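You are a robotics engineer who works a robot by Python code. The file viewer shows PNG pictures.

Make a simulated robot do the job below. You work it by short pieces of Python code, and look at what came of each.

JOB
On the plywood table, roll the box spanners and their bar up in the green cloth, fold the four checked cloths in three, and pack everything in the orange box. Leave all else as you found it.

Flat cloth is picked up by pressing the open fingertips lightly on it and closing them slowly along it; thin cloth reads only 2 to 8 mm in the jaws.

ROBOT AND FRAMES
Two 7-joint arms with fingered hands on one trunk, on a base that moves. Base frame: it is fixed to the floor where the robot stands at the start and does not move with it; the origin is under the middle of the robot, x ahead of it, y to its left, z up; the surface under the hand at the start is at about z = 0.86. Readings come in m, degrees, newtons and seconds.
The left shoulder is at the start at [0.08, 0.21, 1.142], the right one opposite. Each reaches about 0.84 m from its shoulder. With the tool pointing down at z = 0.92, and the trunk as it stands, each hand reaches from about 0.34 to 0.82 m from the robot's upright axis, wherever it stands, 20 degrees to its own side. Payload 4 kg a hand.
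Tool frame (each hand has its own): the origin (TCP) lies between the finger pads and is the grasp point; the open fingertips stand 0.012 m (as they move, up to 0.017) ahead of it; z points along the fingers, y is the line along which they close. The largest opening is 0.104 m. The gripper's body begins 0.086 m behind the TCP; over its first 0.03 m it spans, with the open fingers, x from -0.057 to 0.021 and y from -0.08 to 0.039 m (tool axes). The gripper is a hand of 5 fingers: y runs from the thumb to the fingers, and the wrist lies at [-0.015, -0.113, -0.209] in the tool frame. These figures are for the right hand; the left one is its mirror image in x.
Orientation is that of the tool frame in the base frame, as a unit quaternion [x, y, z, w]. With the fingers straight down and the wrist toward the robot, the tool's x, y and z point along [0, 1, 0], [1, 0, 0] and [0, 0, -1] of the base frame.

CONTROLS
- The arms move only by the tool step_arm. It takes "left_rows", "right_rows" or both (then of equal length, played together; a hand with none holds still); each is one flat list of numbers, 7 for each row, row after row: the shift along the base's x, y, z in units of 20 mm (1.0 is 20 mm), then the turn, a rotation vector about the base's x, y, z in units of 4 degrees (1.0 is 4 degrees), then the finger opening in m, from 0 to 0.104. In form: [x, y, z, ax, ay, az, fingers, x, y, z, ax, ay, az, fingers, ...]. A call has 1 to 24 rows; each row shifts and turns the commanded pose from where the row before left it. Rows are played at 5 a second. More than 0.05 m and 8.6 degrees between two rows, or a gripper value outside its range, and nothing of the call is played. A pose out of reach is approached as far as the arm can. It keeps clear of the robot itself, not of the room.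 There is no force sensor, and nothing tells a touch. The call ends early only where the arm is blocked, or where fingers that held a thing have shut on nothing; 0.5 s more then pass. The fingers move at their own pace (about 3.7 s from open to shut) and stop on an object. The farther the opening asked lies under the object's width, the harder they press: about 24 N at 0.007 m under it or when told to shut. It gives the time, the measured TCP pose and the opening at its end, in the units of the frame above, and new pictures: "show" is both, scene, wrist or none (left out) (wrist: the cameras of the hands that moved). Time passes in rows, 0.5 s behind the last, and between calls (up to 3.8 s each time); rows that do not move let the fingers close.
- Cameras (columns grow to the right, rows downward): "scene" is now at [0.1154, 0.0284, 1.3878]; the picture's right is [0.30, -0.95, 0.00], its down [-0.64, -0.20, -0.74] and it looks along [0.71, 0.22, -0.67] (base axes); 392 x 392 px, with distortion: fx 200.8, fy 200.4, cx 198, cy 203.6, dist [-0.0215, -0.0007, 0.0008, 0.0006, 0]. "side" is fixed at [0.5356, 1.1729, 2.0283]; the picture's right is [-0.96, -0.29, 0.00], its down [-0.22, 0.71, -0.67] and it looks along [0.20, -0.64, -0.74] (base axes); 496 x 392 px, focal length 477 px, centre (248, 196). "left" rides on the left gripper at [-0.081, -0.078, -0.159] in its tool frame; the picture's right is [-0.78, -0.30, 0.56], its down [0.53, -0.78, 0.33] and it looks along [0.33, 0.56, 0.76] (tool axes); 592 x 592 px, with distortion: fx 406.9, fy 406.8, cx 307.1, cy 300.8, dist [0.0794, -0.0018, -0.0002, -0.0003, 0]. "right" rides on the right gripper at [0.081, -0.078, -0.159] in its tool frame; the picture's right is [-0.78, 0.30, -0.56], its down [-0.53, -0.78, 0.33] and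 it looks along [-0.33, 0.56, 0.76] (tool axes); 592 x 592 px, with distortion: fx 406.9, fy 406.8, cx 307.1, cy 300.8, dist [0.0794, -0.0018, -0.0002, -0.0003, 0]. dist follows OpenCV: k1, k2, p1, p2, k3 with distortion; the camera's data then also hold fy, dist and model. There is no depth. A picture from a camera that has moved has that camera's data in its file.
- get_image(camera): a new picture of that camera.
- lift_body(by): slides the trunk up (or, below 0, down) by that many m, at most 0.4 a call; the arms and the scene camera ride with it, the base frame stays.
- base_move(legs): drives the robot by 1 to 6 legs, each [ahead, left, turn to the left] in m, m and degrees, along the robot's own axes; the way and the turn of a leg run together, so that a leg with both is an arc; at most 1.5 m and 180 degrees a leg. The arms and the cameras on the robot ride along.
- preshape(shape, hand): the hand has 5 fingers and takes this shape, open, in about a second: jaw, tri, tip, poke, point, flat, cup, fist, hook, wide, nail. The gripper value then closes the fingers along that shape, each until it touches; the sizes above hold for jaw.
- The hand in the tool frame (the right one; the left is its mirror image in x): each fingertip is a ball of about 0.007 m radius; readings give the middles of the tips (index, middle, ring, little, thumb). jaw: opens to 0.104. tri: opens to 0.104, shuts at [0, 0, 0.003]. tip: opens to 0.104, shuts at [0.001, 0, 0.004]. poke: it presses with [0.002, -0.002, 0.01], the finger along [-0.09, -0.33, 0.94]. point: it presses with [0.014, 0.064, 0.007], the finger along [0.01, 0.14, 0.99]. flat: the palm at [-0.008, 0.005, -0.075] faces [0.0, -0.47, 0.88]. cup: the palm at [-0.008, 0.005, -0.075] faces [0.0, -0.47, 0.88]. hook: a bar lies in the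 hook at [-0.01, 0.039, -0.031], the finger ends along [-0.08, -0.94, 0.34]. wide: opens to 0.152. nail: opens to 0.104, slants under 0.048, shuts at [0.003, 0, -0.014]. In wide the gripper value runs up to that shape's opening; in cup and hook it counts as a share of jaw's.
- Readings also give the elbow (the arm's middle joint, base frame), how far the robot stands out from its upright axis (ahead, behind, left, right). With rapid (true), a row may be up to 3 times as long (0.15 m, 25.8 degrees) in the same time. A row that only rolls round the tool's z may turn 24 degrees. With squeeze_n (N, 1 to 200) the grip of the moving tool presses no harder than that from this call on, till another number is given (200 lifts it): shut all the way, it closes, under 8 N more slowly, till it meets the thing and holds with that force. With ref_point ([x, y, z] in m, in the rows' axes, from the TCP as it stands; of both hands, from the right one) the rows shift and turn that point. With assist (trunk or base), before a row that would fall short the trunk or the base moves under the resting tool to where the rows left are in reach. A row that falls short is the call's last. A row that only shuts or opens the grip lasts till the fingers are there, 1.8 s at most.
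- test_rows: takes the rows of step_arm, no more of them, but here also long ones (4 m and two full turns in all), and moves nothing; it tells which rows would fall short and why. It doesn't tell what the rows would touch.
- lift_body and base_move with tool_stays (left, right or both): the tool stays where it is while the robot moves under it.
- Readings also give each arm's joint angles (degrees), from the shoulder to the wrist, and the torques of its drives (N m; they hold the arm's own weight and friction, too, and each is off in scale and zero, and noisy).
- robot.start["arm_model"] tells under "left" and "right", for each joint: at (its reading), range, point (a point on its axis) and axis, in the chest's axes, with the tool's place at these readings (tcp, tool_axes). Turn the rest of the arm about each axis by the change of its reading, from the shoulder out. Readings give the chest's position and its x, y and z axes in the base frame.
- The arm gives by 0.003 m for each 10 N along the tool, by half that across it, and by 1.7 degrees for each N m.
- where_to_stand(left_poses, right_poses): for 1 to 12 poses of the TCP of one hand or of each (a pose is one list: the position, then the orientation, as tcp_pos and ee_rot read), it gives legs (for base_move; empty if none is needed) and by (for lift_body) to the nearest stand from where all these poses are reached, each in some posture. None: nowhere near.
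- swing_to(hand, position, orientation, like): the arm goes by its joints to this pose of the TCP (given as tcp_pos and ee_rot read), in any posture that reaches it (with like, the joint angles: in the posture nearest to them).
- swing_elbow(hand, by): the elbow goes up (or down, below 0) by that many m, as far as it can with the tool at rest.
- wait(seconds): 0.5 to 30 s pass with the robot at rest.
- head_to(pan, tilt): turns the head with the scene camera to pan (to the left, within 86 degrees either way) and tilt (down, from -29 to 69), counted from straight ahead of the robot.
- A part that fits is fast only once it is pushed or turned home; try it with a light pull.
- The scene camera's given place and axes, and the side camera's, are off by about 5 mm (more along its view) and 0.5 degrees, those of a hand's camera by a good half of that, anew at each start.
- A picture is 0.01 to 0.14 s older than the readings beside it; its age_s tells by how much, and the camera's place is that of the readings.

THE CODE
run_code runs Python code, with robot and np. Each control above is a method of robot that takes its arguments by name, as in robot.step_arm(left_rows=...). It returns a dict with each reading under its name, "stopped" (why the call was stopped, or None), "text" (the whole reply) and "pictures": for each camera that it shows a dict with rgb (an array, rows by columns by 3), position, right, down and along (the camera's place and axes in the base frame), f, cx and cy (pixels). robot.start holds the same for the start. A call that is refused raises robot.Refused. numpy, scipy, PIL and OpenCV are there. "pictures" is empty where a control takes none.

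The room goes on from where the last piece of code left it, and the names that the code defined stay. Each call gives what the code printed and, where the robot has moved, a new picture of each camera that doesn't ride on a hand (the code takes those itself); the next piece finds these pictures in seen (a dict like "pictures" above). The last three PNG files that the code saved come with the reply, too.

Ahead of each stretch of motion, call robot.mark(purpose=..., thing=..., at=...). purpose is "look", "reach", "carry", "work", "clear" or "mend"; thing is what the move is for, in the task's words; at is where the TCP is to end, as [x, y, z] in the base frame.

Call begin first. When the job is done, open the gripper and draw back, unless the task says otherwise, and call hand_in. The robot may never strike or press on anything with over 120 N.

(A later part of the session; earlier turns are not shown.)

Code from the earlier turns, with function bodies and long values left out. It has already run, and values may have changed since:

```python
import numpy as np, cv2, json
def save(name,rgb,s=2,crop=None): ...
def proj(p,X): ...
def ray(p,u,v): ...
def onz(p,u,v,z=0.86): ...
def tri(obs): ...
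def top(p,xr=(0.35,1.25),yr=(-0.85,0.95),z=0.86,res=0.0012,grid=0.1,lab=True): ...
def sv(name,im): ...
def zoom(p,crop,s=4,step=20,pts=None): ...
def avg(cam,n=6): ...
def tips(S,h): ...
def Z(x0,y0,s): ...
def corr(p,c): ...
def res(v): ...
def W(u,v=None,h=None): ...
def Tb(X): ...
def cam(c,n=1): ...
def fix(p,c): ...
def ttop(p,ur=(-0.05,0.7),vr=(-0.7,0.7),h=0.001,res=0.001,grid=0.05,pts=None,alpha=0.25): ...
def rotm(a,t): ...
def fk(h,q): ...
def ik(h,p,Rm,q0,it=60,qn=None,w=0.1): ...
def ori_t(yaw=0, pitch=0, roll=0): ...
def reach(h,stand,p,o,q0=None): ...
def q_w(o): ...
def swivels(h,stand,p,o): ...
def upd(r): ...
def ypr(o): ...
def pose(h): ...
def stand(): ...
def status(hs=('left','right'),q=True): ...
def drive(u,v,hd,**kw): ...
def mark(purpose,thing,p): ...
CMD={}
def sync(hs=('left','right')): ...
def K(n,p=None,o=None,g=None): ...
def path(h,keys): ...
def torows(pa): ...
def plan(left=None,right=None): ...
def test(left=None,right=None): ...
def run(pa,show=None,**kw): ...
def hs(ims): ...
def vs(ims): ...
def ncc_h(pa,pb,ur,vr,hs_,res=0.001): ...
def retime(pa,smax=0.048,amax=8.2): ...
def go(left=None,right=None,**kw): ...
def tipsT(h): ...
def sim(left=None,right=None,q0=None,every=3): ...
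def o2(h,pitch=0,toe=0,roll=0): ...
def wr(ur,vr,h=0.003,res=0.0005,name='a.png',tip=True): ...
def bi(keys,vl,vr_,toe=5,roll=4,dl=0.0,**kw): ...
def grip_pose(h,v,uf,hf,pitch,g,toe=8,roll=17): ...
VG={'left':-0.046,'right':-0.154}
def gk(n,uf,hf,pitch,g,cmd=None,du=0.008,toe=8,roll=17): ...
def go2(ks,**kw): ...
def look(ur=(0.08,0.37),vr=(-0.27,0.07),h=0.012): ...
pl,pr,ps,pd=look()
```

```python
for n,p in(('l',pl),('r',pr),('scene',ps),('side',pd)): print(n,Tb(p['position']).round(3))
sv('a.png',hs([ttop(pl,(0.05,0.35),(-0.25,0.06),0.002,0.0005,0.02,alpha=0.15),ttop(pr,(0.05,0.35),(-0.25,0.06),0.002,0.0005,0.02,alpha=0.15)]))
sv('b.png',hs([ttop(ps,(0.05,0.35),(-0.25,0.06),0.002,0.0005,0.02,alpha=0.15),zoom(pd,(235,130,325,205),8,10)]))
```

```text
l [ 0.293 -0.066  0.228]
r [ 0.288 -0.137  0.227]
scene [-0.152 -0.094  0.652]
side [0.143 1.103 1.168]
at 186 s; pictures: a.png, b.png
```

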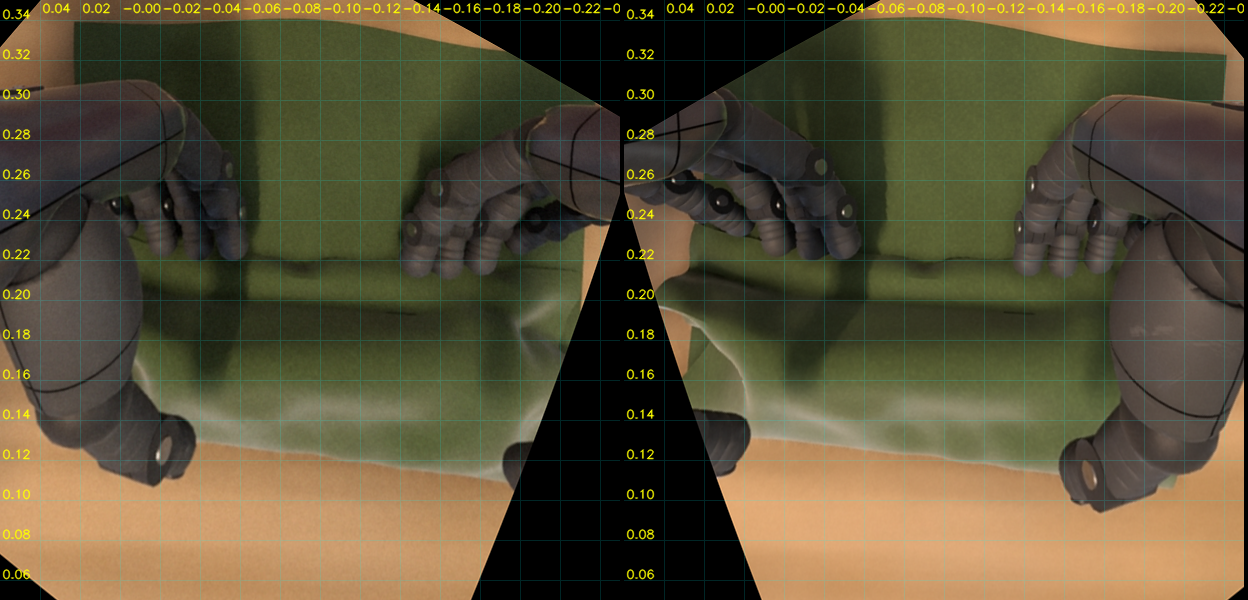

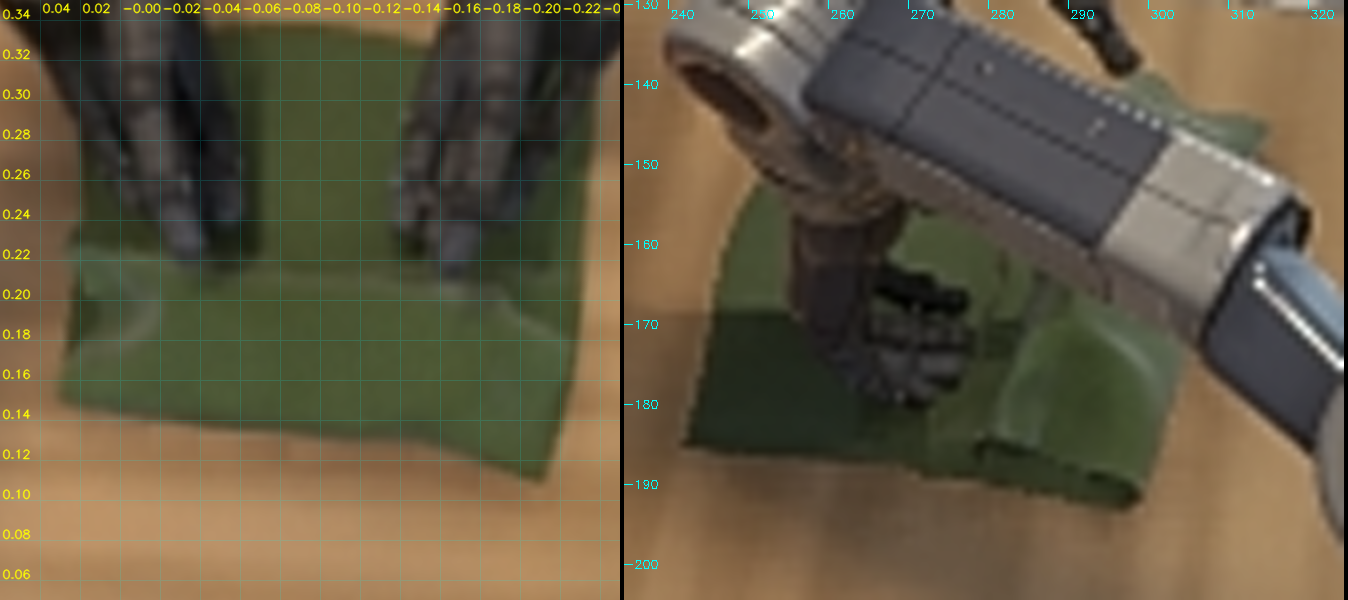

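```python
mark('work','green cloth',[0.21,-0.154,0.048])
ks=[gk(4,0.222,0.05,-32,0.045,0.02),gk(5,0.155,0.056,-10,0.02,0.02),gk(3,0.138,0.0415,-8,0.02,0.02),gk(9,0.225,0.0415,-8,0.02,0.02)]
r=go2(ks,squeeze_n=20)
for h in VG: print(tipsT(h)[[0,1,2,3,4]].round(4))
pl,pr,ps,pd=look()
```

```text
left at [ 0.2078 -0.0454  0.0518] [ -8.1  -7.9 -18. ] err mm [-0.2  0.6  1.1] deg 0.1 open 0.0192 q [40, 26, -67, 99, 26, -75, 32] elb [-0.1   0.21  0.15]
right at [ 0.2    -0.1535  0.0517] [ 8.  -8.  18.3] err mm [0.1 0.5 1. ] deg 0.2 open 0.019 q [48, 52, -97, 101, 39, -60, 57] elb [-0.04 -0.5   0.24]
[[ 0.222  -0.0537  0.0482]
 [ 0.2258 -0.0388  0.0421]
 [ 0.2269 -0.0215  0.0407]
 [ 0.2337 -0.0045  0.0465]
 [ 0.1895 -0.0445  0.0512]]
[[ 0.2153 -0.1441  0.0472]
 [ 0.2174 -0.1603  0.042 ]
 [ 0.2195 -0.1772  0.0404]
 [ 0.2245 -0.1949  0.0475]
 [ 0.1819 -0.1554  0.0506]]
at 191 s; pictures: scene, side, a.png, b.png
```

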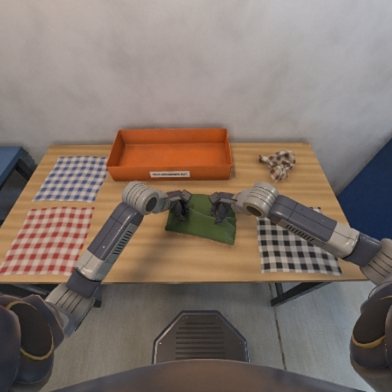

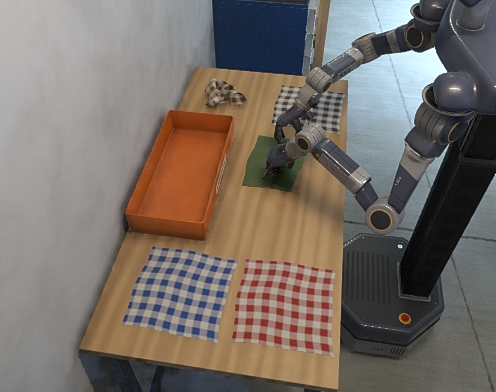

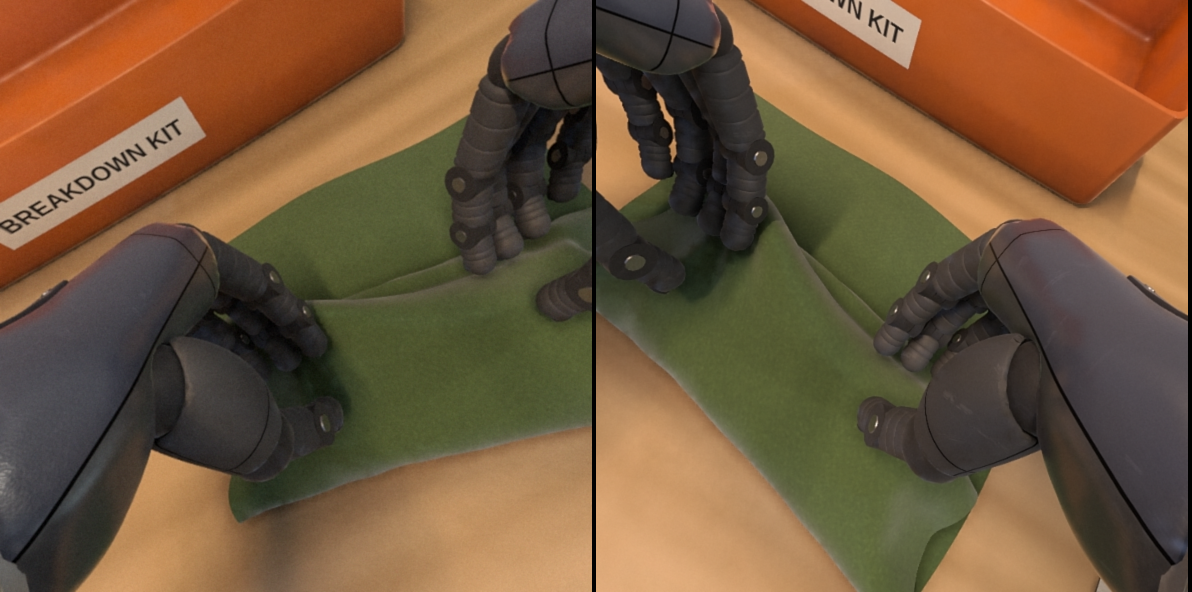

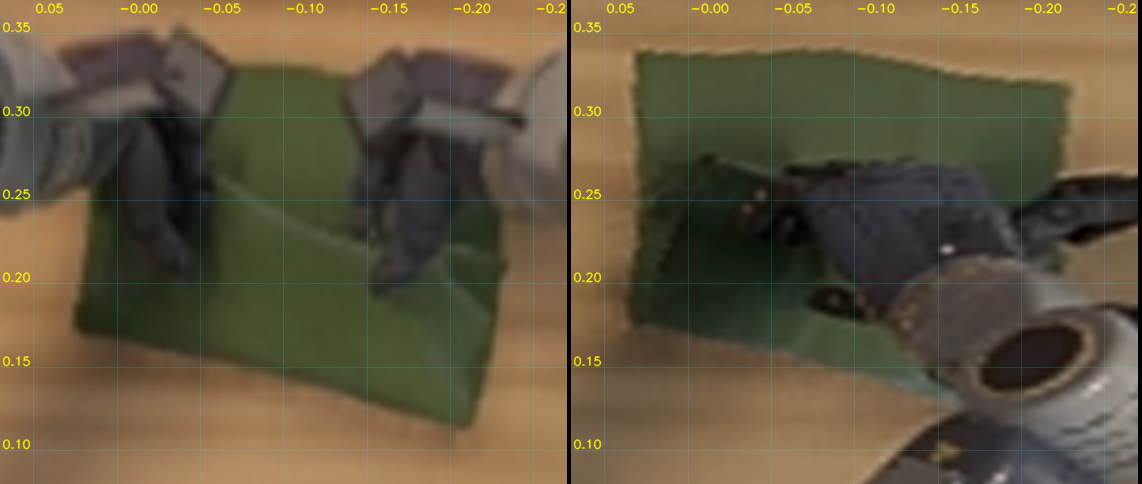

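```python
sv('a.png',hs([ttop(pl,(0.08,0.35),(-0.25,0.06),0.015,0.0005,0.02,alpha=0.12),ttop(pr,(0.08,0.35),(-0.25,0.06),0.015,0.0005,0.02,alpha=0.12)]))
def enh(im,g=1.8): return np.clip(255*(im/255.)**(1/g)*1.0,0,255).astype(np.uint8)
sv('b.png',hs([enh(zoom(pd,(235,130,325,205),8,10),1.5),zoom(ps,(155,185,245,255),8,10)]))
```

```text
at 191 s; pictures: a.png, b.png
```

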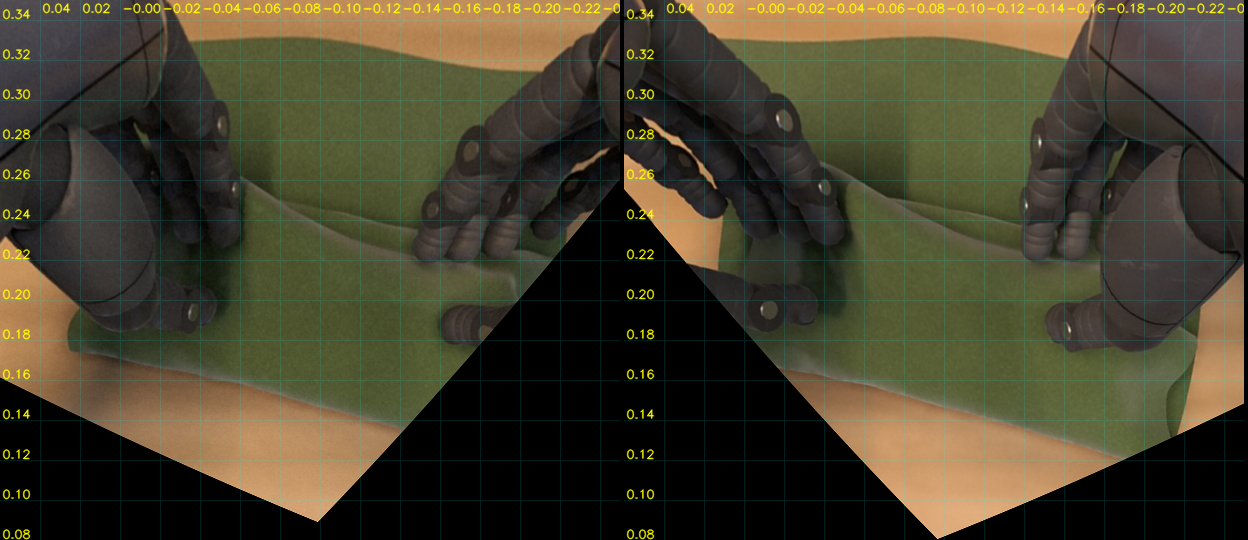

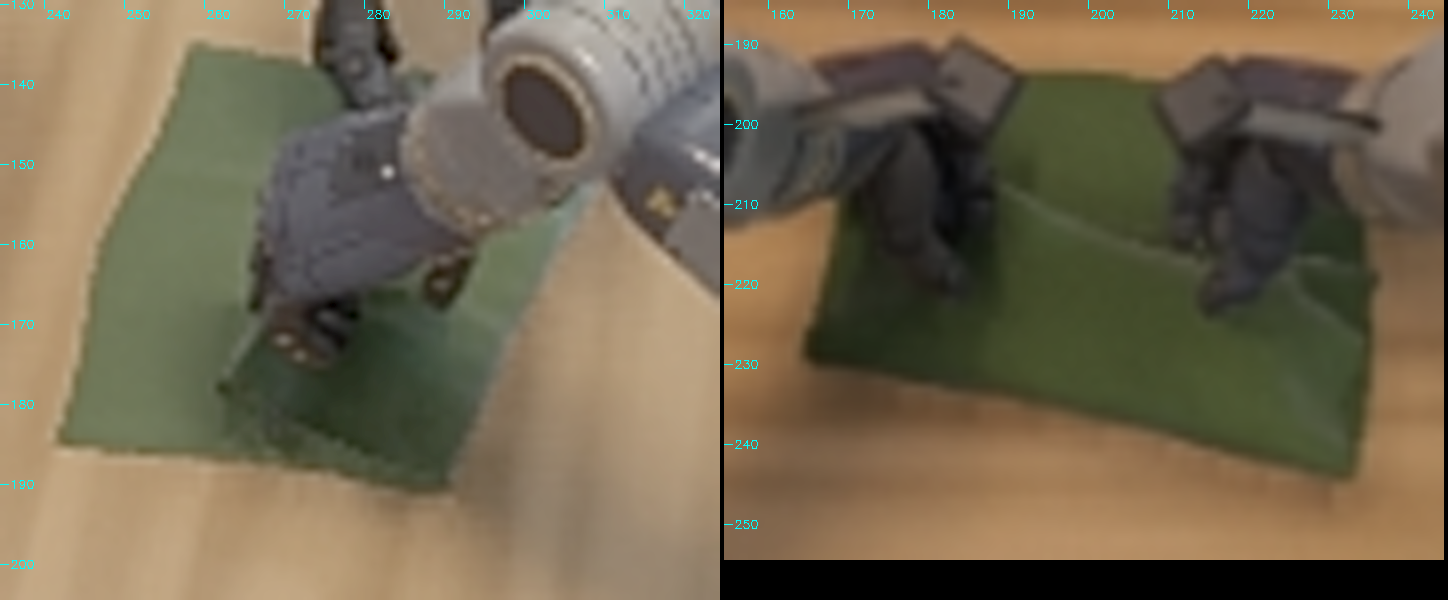

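```python
def gk2(n,ul,ur_,hf,pitch,g,cmd='now',**kw):
    return gk(n,ul,hf,pitch,g,cmd,du=ul-ur_,**kw)
mark('mend','green cloth',[0.118,-0.154,0.043])
ks=[gk2(3,0.238,0.206,0.0345,-8,0.02),gk2(10,0.136,0.137,0.0345,-8,0.02)]
r=go2(ks,squeeze_n=20)
for h in VG: print(tipsT(h)[[0,1,2,3,4]].round(4))
pl,pr,ps,pd=look((0.03,0.37))
```

```text
left at [ 0.118  -0.0454  0.0445] [ -8.1  -7.9 -18. ] err mm [-0.9  0.6  0.8] deg 0.1 open 0.0195 q [62, -14, -70, 115, 4, -81, 3] elb [-0.23  0.05  0.13]
right at [ 0.1205 -0.1543  0.0457] [ 7.9 -7.8 18.5] err mm [ 0.5 -0.3  2. ] deg 0.4 open 0.0187 q [61, 48, -111, 115, 27, -63, 64] elb [-0.09 -0.51  0.23]
[[ 0.1337 -0.0554  0.0402]
 [ 0.1349 -0.039   0.0348]
 [ 0.1372 -0.0215  0.0334]
 [ 0.144  -0.0045  0.0392]
 [ 0.0998 -0.0445  0.0439]]
[[ 0.1358 -0.1449  0.0413]
 [ 0.1375 -0.1622  0.0353]
 [ 0.1399 -0.178   0.0344]
 [ 0.1449 -0.1958  0.0415]
 [ 0.1023 -0.1561  0.0446]]
at 194 s; pictures: scene, side, a.png, b.png
```

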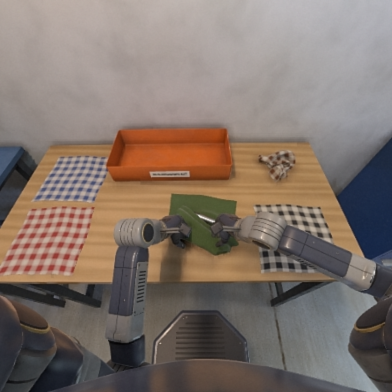

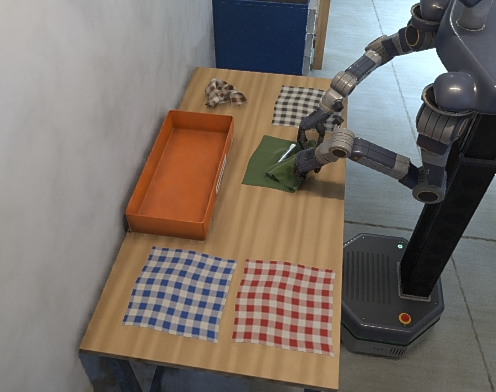

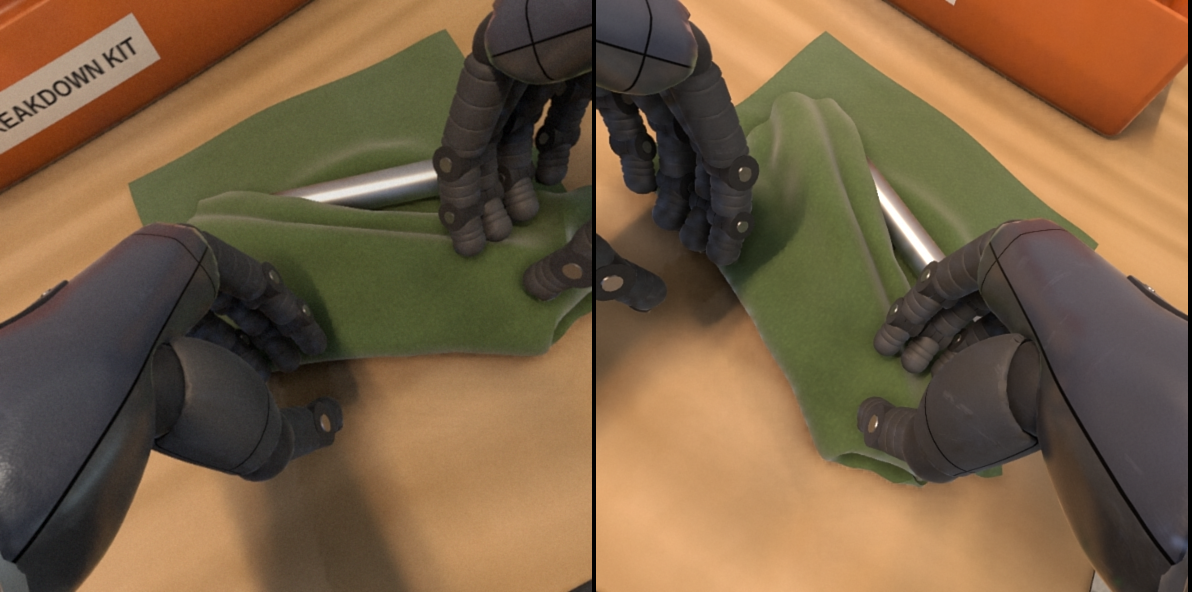

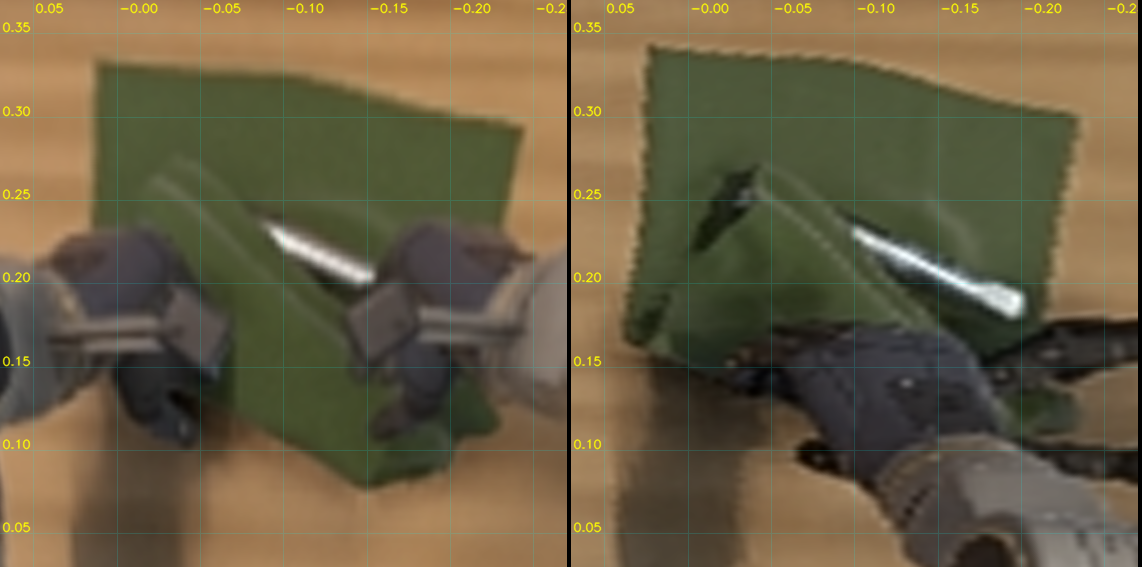

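```python
mark('clear','green cloth',[0.17,-0.26,0.12])
r=go(left=[K(3,(0.125,-0.04,0.085)),K(7,(0.19,0.07,0.13),o2('left',0,10,8))],right=[K(3,(0.125,-0.16,0.085)),K(7,(0.17,-0.26,0.13),o2('right',0,10,8))])
pl,pr,ps,pd=look((0.03,0.37))
sv('c.png',hs([ttop(pl,(0.03,0.37),(-0.27,0.07),0.012,0.0005,0.05,alpha=0.12),ttop(pr,(0.03,0.37),(-0.27,0.07),0.012,0.0005,0.05,alpha=0.12)]))
```

```text
left at [0.1897 0.0712 0.1306] [-9.8 -0.2 -7.9] err mm [-0.3  1.2  0.6] deg 0.2 open 0.0195 q [61, 28, -68, 117, 30, -86, 16] elb [-0.13  0.24  0.16]
right at [ 0.1698 -0.2604  0.1307] [ 9.8 -0.2  8. ] err mm [-0.2 -0.4  0.7] deg 0.2 open 0.0198 q [70, 64, -99, 121, 43, -64, 49] elb [-0.1  -0.57  0.3 ]
at 196 s; pictures: scene, side, a.png, b.png, c.png
```

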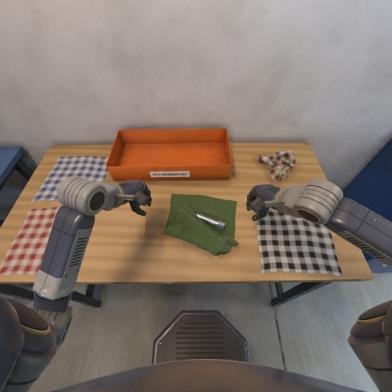

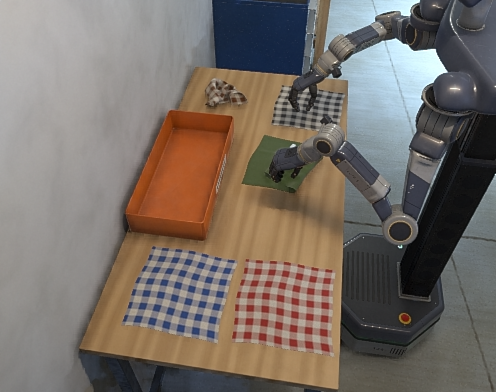

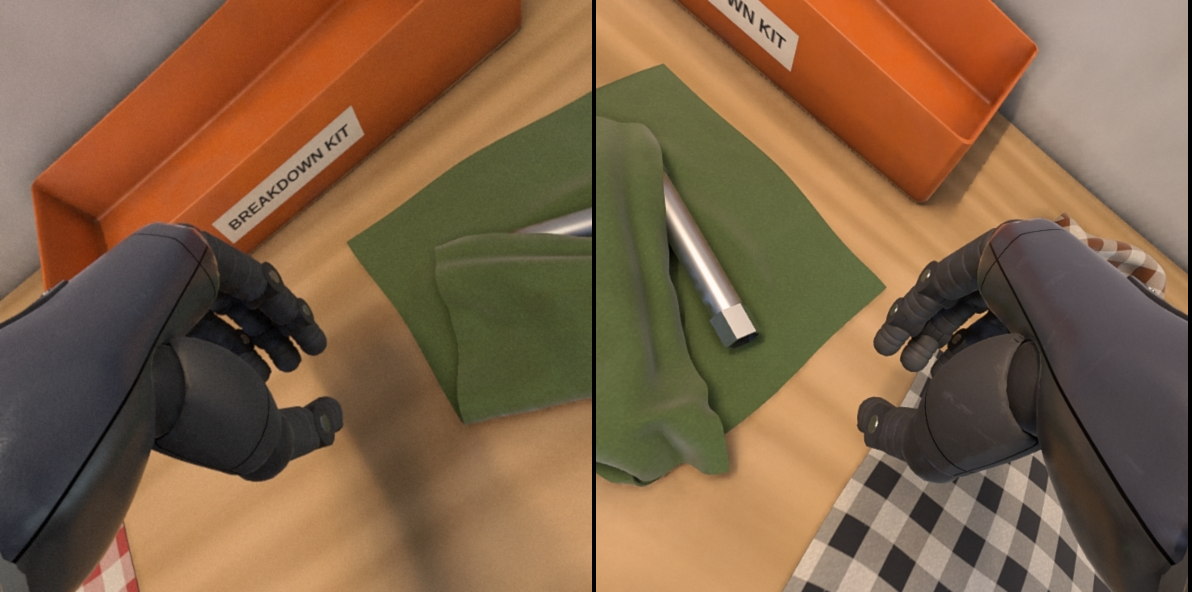

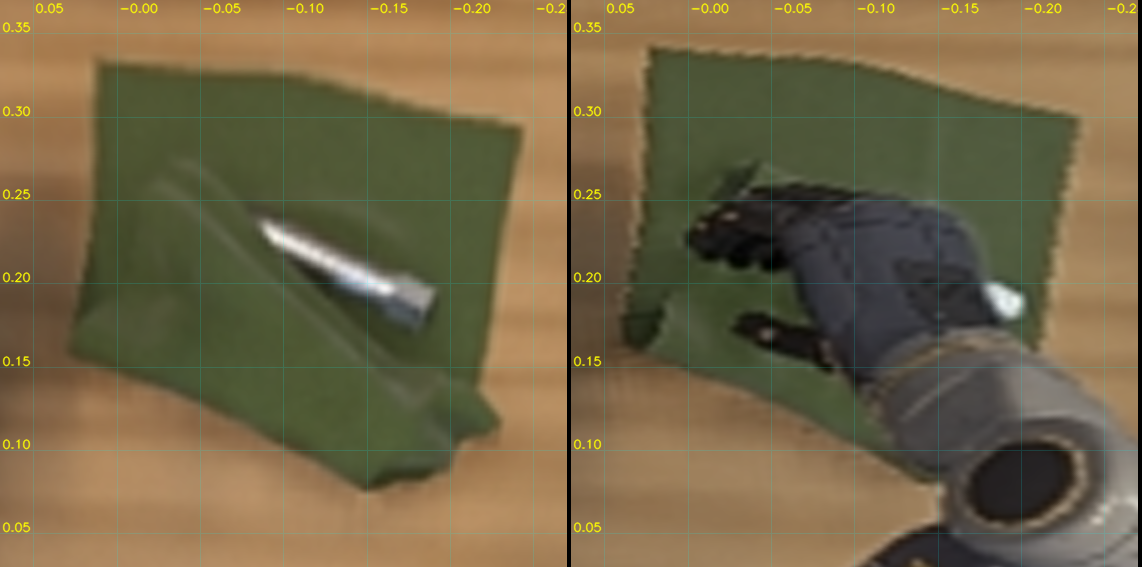

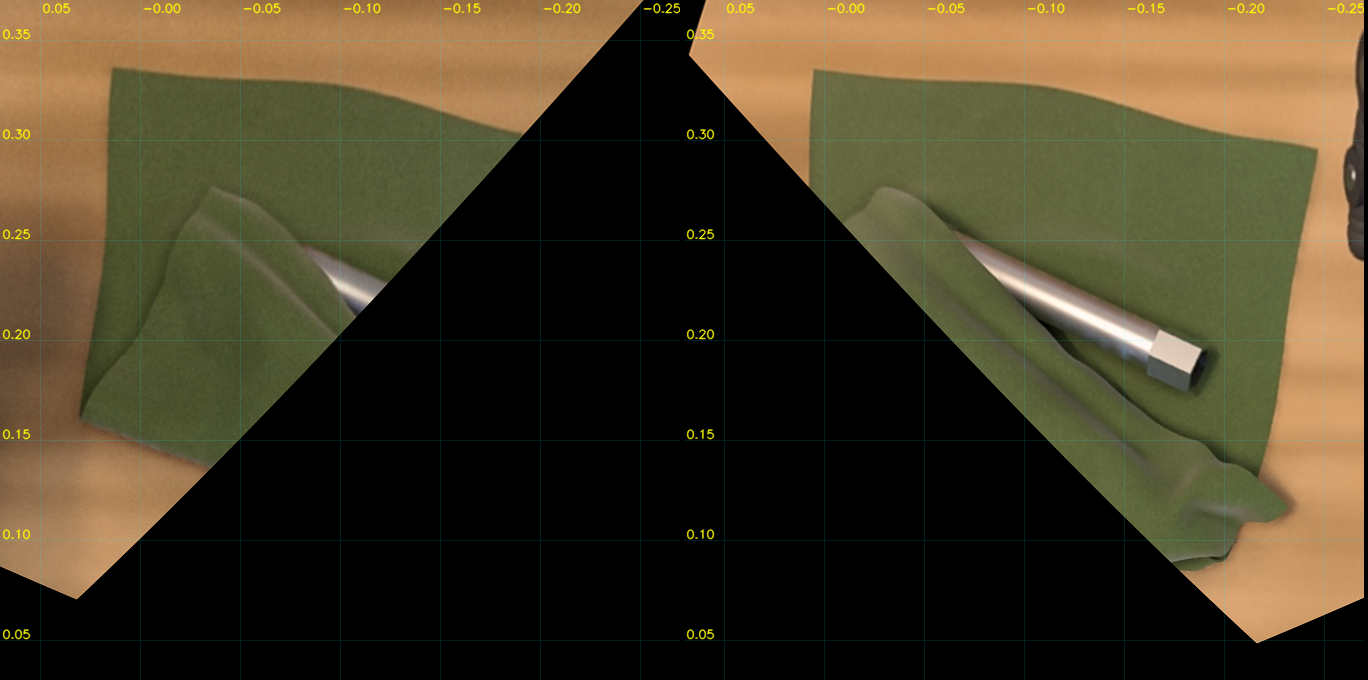

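```python
mark('mend','green cloth',[0.24,-0.025,0.075])
r=drive(-0.325,-0.097,0); sync(); CMD['left'][6]=0.02; CMD['right'][6]=0.02
r=go(left=[K(8,(0.235,-0.015,0.075),(-25,0,-4),0.045)],right=[K(8,(0.10,-0.215,0.06),(0,0,4),0.045)])
pl,pr,ps,pd=look((0.03,0.37))
sv('a.png',hs([enh(zoom(pl,(200,150,592,592),2,20),1.3),enh(zoom(pr,(0,150,392,592),2,20),1.3)]))
sv('c.png',hs([ttop(pl,(0.03,0.37),(-0.27,0.07),0.02,0.0005,0.05,alpha=0.12),ttop(pr,(0.03,0.37),(-0.27,0.07),0.012,0.0005,0.05,alpha=0.12)]))
```

```text
left at [ 0.2369 -0.015   0.0743] [-24.8   0.2  -4.2] err mm [ 1.9  0.  -0.7] deg 0.3 open 0.044 q [32, 42, -63, 85, 36, -66, 11] elb [-0.09  0.23  0.2 ]
right at [ 0.1012 -0.2148  0.0595] [ 0.2 -0.2  3.9] err mm [ 1.2  0.2 -0.5] deg 0.3 open 0.0432 q [59, 50, -109, 116, 15, -74, 68] elb [-0.14 -0.52  0.24]
at 200 s; pictures: scene, side, b.png, a.png, c.png
```

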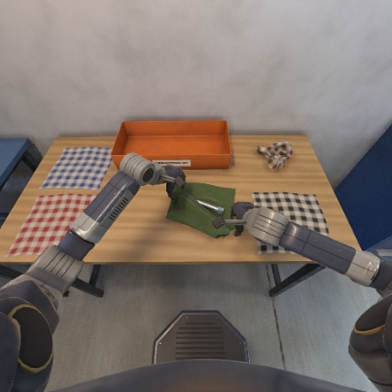

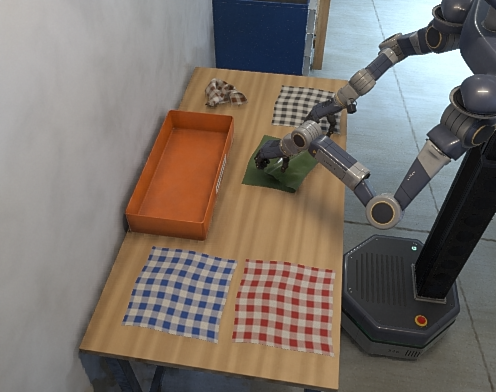

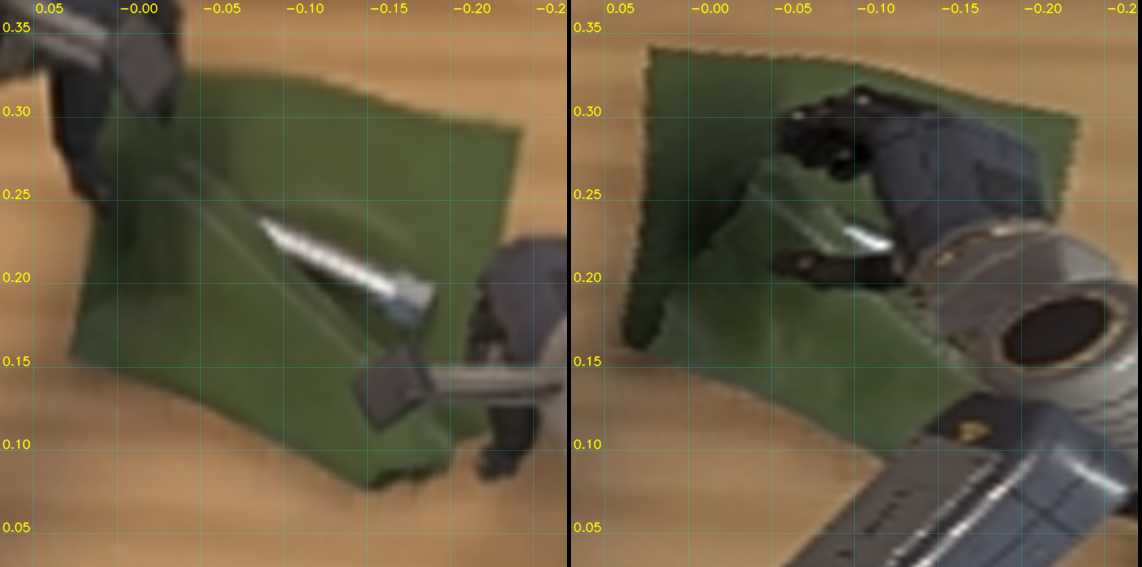

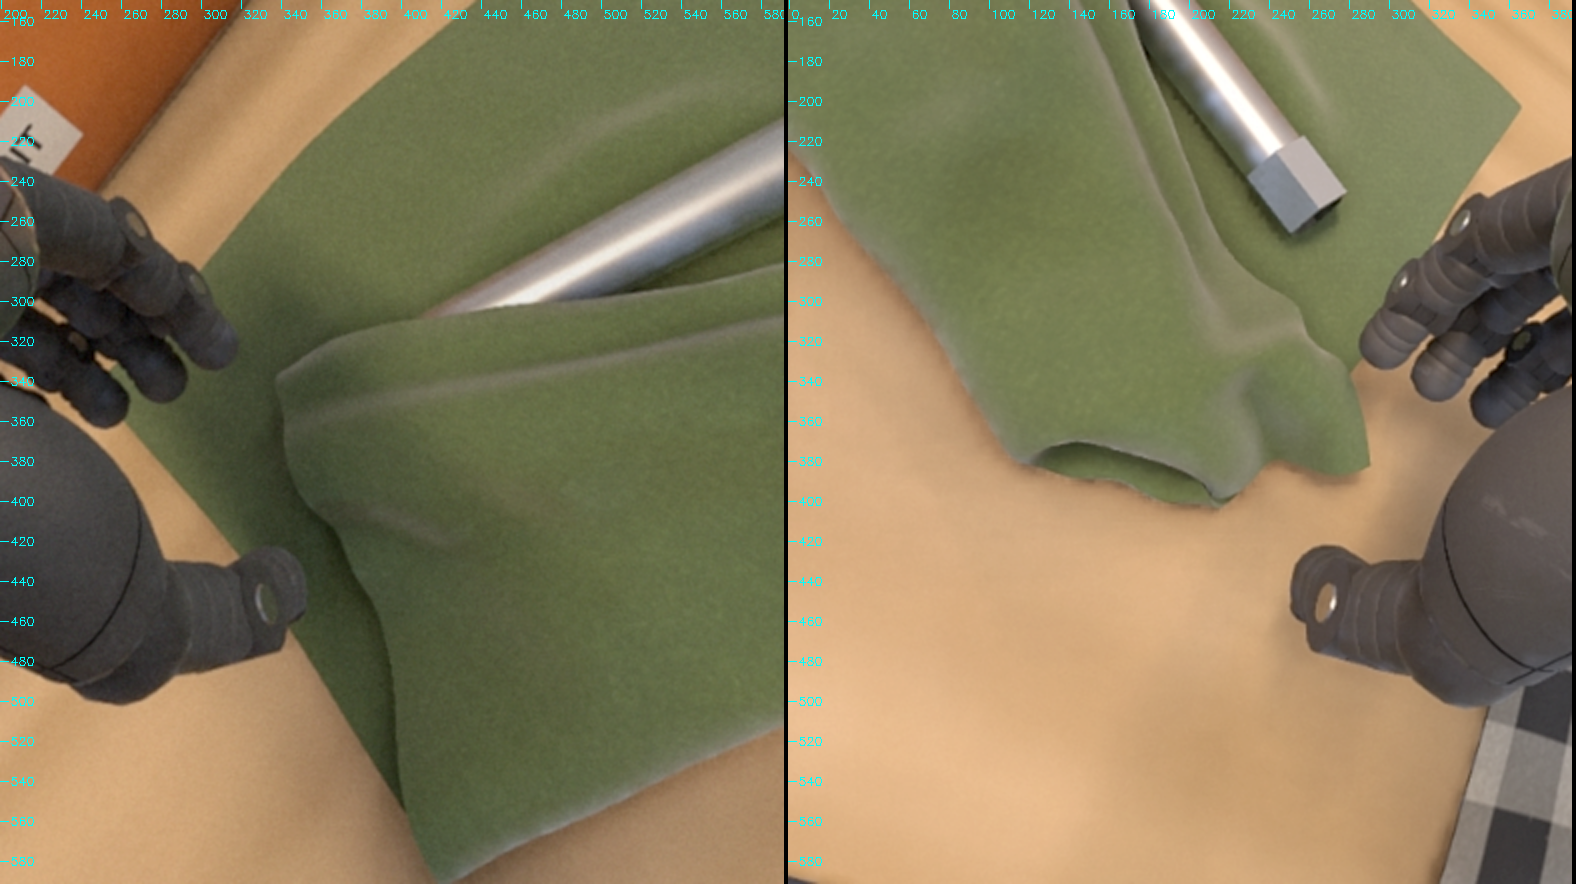

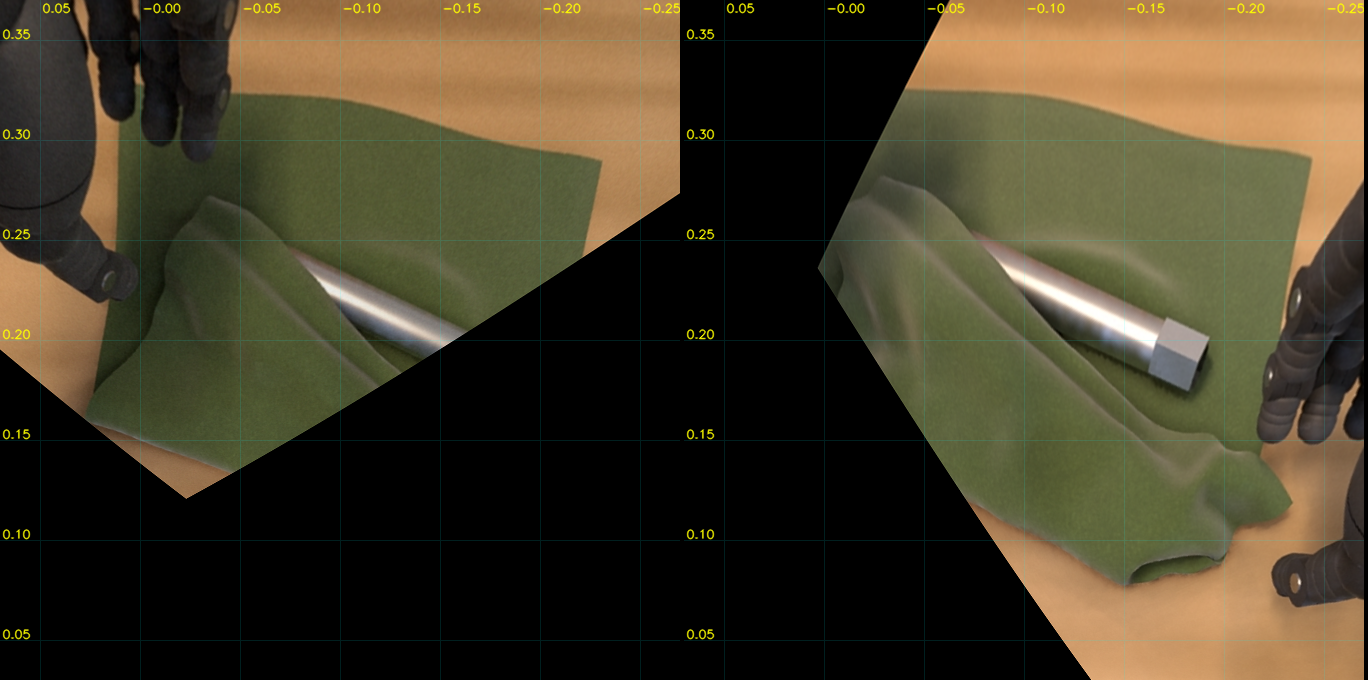

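```python
def plane_px(p,u,v,h): return proj(p,W(u,v,h))
def tri_planes(obs): 
    Xw,e=tri([(p,*plane_px(p,u,v,h)) for p,u,v,h in obs]); return Tb(Xw).round(4),np.round(e,4)
print('corner',tri_planes([(pl,0.272,-0.0345,0.02),(pr,0.2825,-0.028,0.012)]))
print('hem crosses A front',tri_planes([(pl,0.247,-0.074,0.02),(pr,0.255,-0.073,0.012)]))
for p in(pl,pr): print(Tb(p['position']).round(3))
sv('a.png',hs([enh(zoom(pr,(0,0,300,300),3,20),1.2),enh(zoom(pd,(245,150,315,205),10,10),1.6)]))
```

```text
corner (array([ 0.27  , -0.0344,  0.0227]), array([0.0004, 0.0004]))
hem crosses A front (array([ 0.2487, -0.0747,  0.0174]), array([0.0005, 0.0005]))
[ 0.138 -0.046  0.236]
[ 0.026 -0.149  0.224]
at 200 s; pictures: a.png
```

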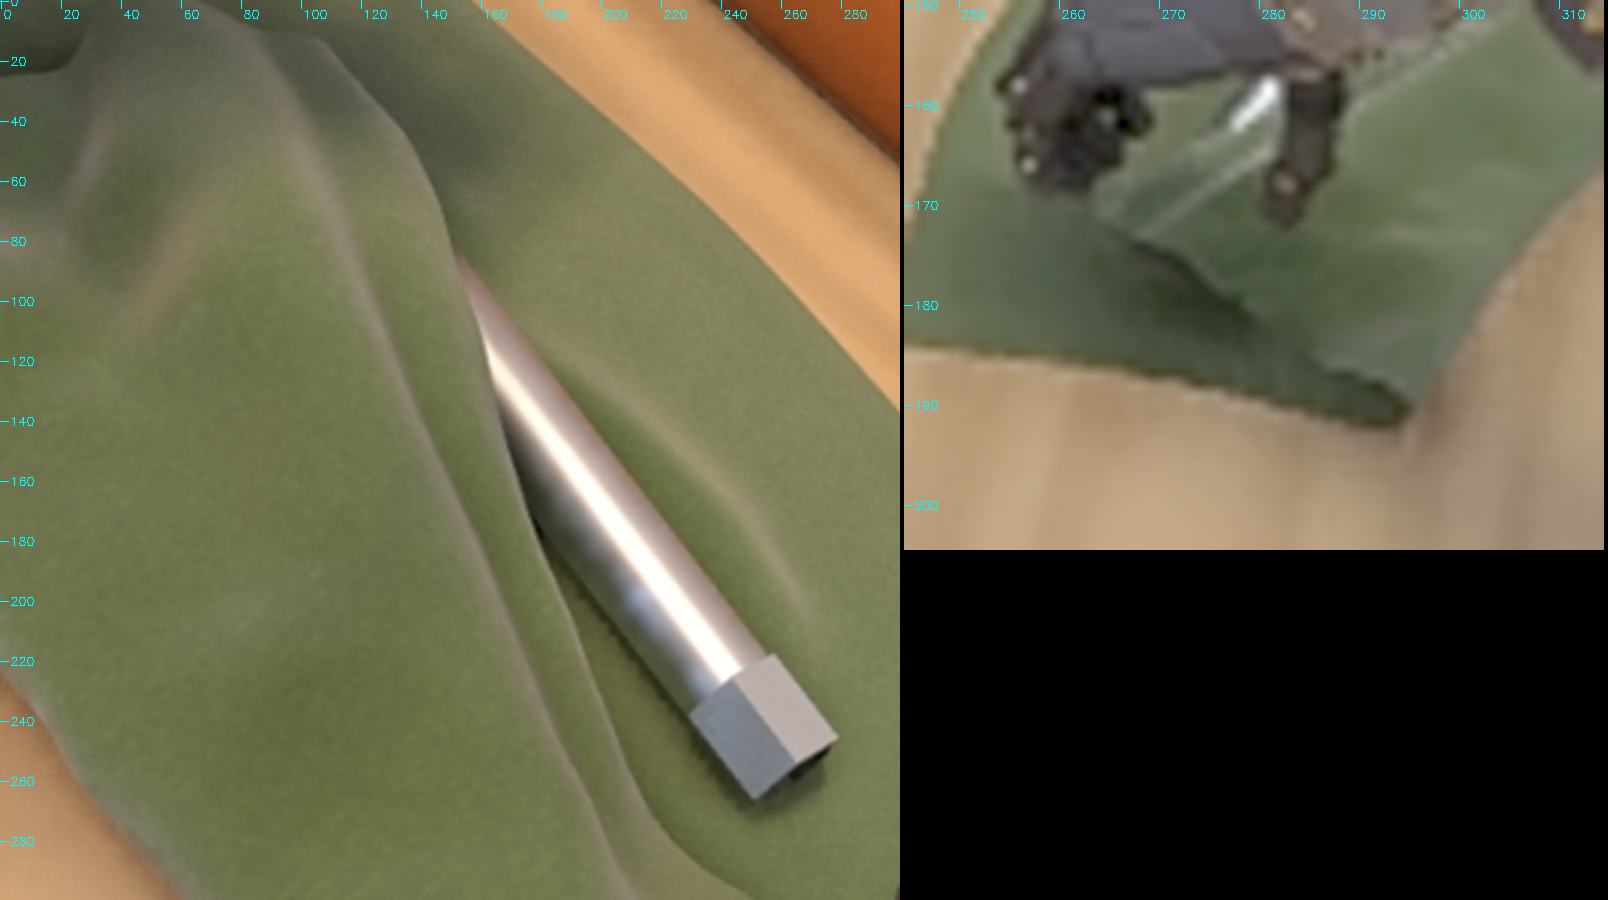

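```python
def tip_off(h,which,g):
    s=1 if h=='right' else -1
    return {'index':np.array([s*0.006,g/2+0.007,0.004]),'middle':np.array([-s*0.011,g/2+0.007,0.0037]),'F':np.array([0,g/2+0.007,0.0038]),'T':np.array([0,-g/2-0.007,0.003])}[which]
def at(h,which,p,o,g): return np.array(p,float)-ori_t(*o).apply(tip_off(h,which,g))
oL=(-24,-24,0)
mark('mend','green cloth',at('left','index',(0.236,-0.02,0.036),oL,0.045))
r=go(left=[K(5,at('left','index',(0.287,-0.041,0.04),oL,0.045),oL),K(3,at('left','index',(0.285,-0.04,0.0135),oL,0.045)),K(5,at('left','index',(0.241,-0.0205,0.0135),oL,0.045))])
print(tipsT('left').round(4))
p0=cam('left')
r=go(left=[K(4,at('left','index',(0.236,-0.021,0.036),oL,0.045))])
p1=cam('left')
sv('a.png',hs([enh(zoom(p,(200,200,550,550),2.2,0),1.4) for p in(p0,p1)]))
sv('b.png',cam('right')['rgb'])
```

```text
left at [ 0.2216 -0.0049  0.0283] [-24.  -24.    0.1] err mm [ 1.3 -0.2 -0.9] deg 0.1 open 0.044 q [18, 54, -65, 64, 44, -80, 12] elb [-0.02  0.2   0.24]
[[ 0.2416 -0.0207  0.0132]
 [ 0.2498 -0.0054  0.0121]
 [ 0.258   0.0094  0.0155]
 [ 0.2712  0.0208  0.0265]
 [ 0.1944  0.0074  0.0379]]
left at [ 0.2164 -0.0056  0.0513] [-24.  -24.    0.1] err mm [ 1.1 -0.4 -0.4] deg 0.1 open 0.044 q [19, 55, -64, 68, 44, -84, 14] elb [-0.02  0.21  0.24]
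at 204 s; pictures: scene, side, a.png, b.png
```

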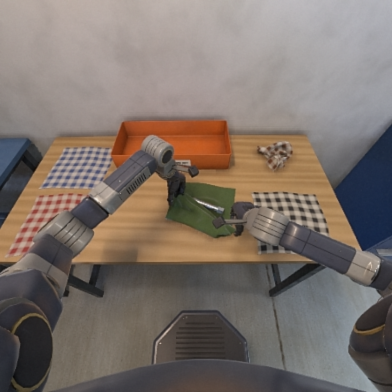

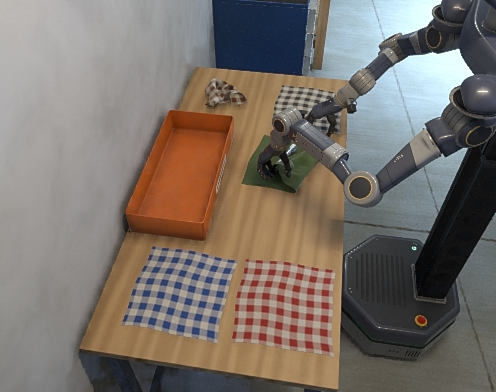

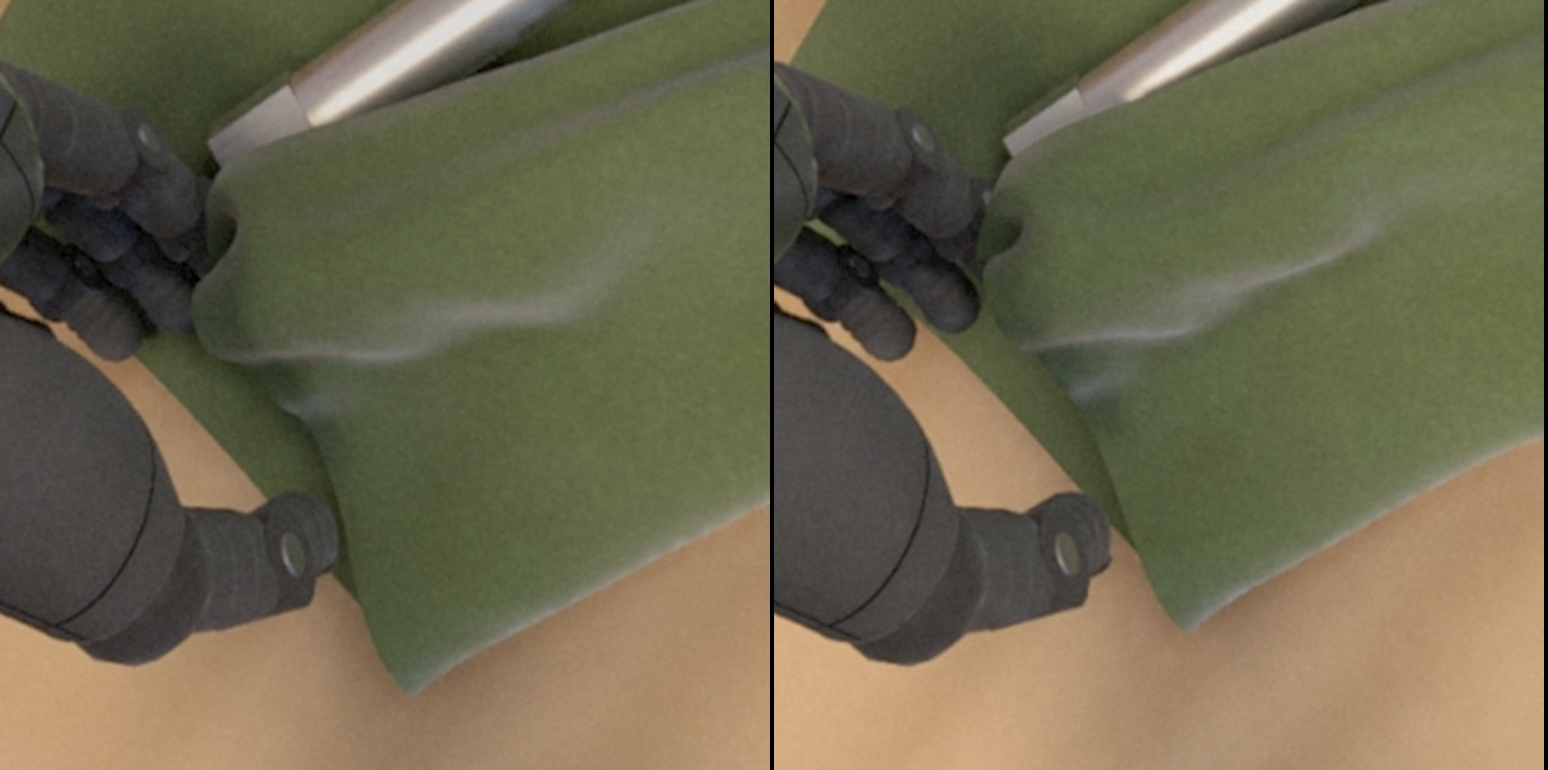

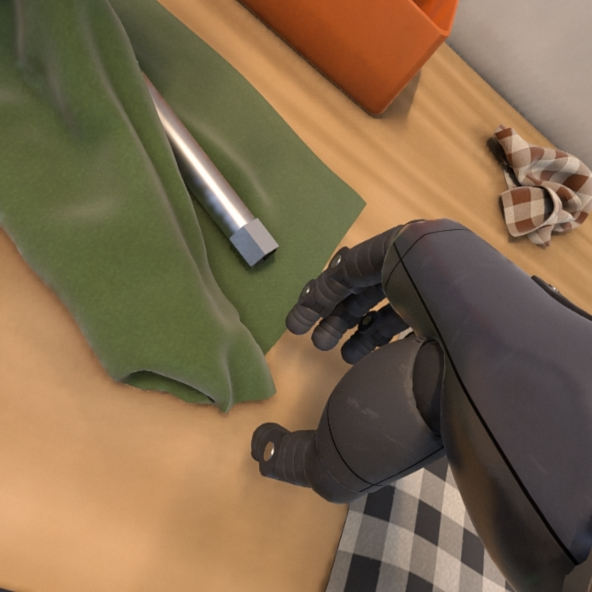

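```python
r=go(left=[K(4,at('left','index',(0.226,-0.039,0.041),oL,0.045))])
p0=cam('left')
r=go(left=[K(8,at('left','index',(0.224,-0.04,0.044),oL,0.0),None,0.0),K(1)],squeeze_n=20)
print(r['left_fingertips'])
p1=cam('left')
sv('a.png',hs([enh(zoom(p,(200,200,550,550),2.2,0),1.4) for p in(p0,p1)]))
```

```text
left at [ 0.2068 -0.0234  0.0561] [-24.  -24.1   0. ] err mm [ 1.5 -0.2 -0.6] deg 0.1 open 0.044 q [17, 54, -64, 70, 44, -85, 16] elb [-0.02  0.2   0.24]
left at [ 0.223  -0.0327  0.05  ] [-24.  -24.1   0. ] err mm [ 0.9 -0.1 -0.5] deg 0.1 open 0.0 q [14, 56, -63, 64, 44, -83, 15] elb [-0.01  0.19  0.25]
[[-0.0081, 0.0047, 0.0054], [0.0108, 0.0009, 0.0033], [0.028, 0.0006, -0.0001], [0.0415, 0.0015, -0.0129], [-0.0003, -0.006, 0.0033]]
at 208 s; pictures: scene, side, a.png
```

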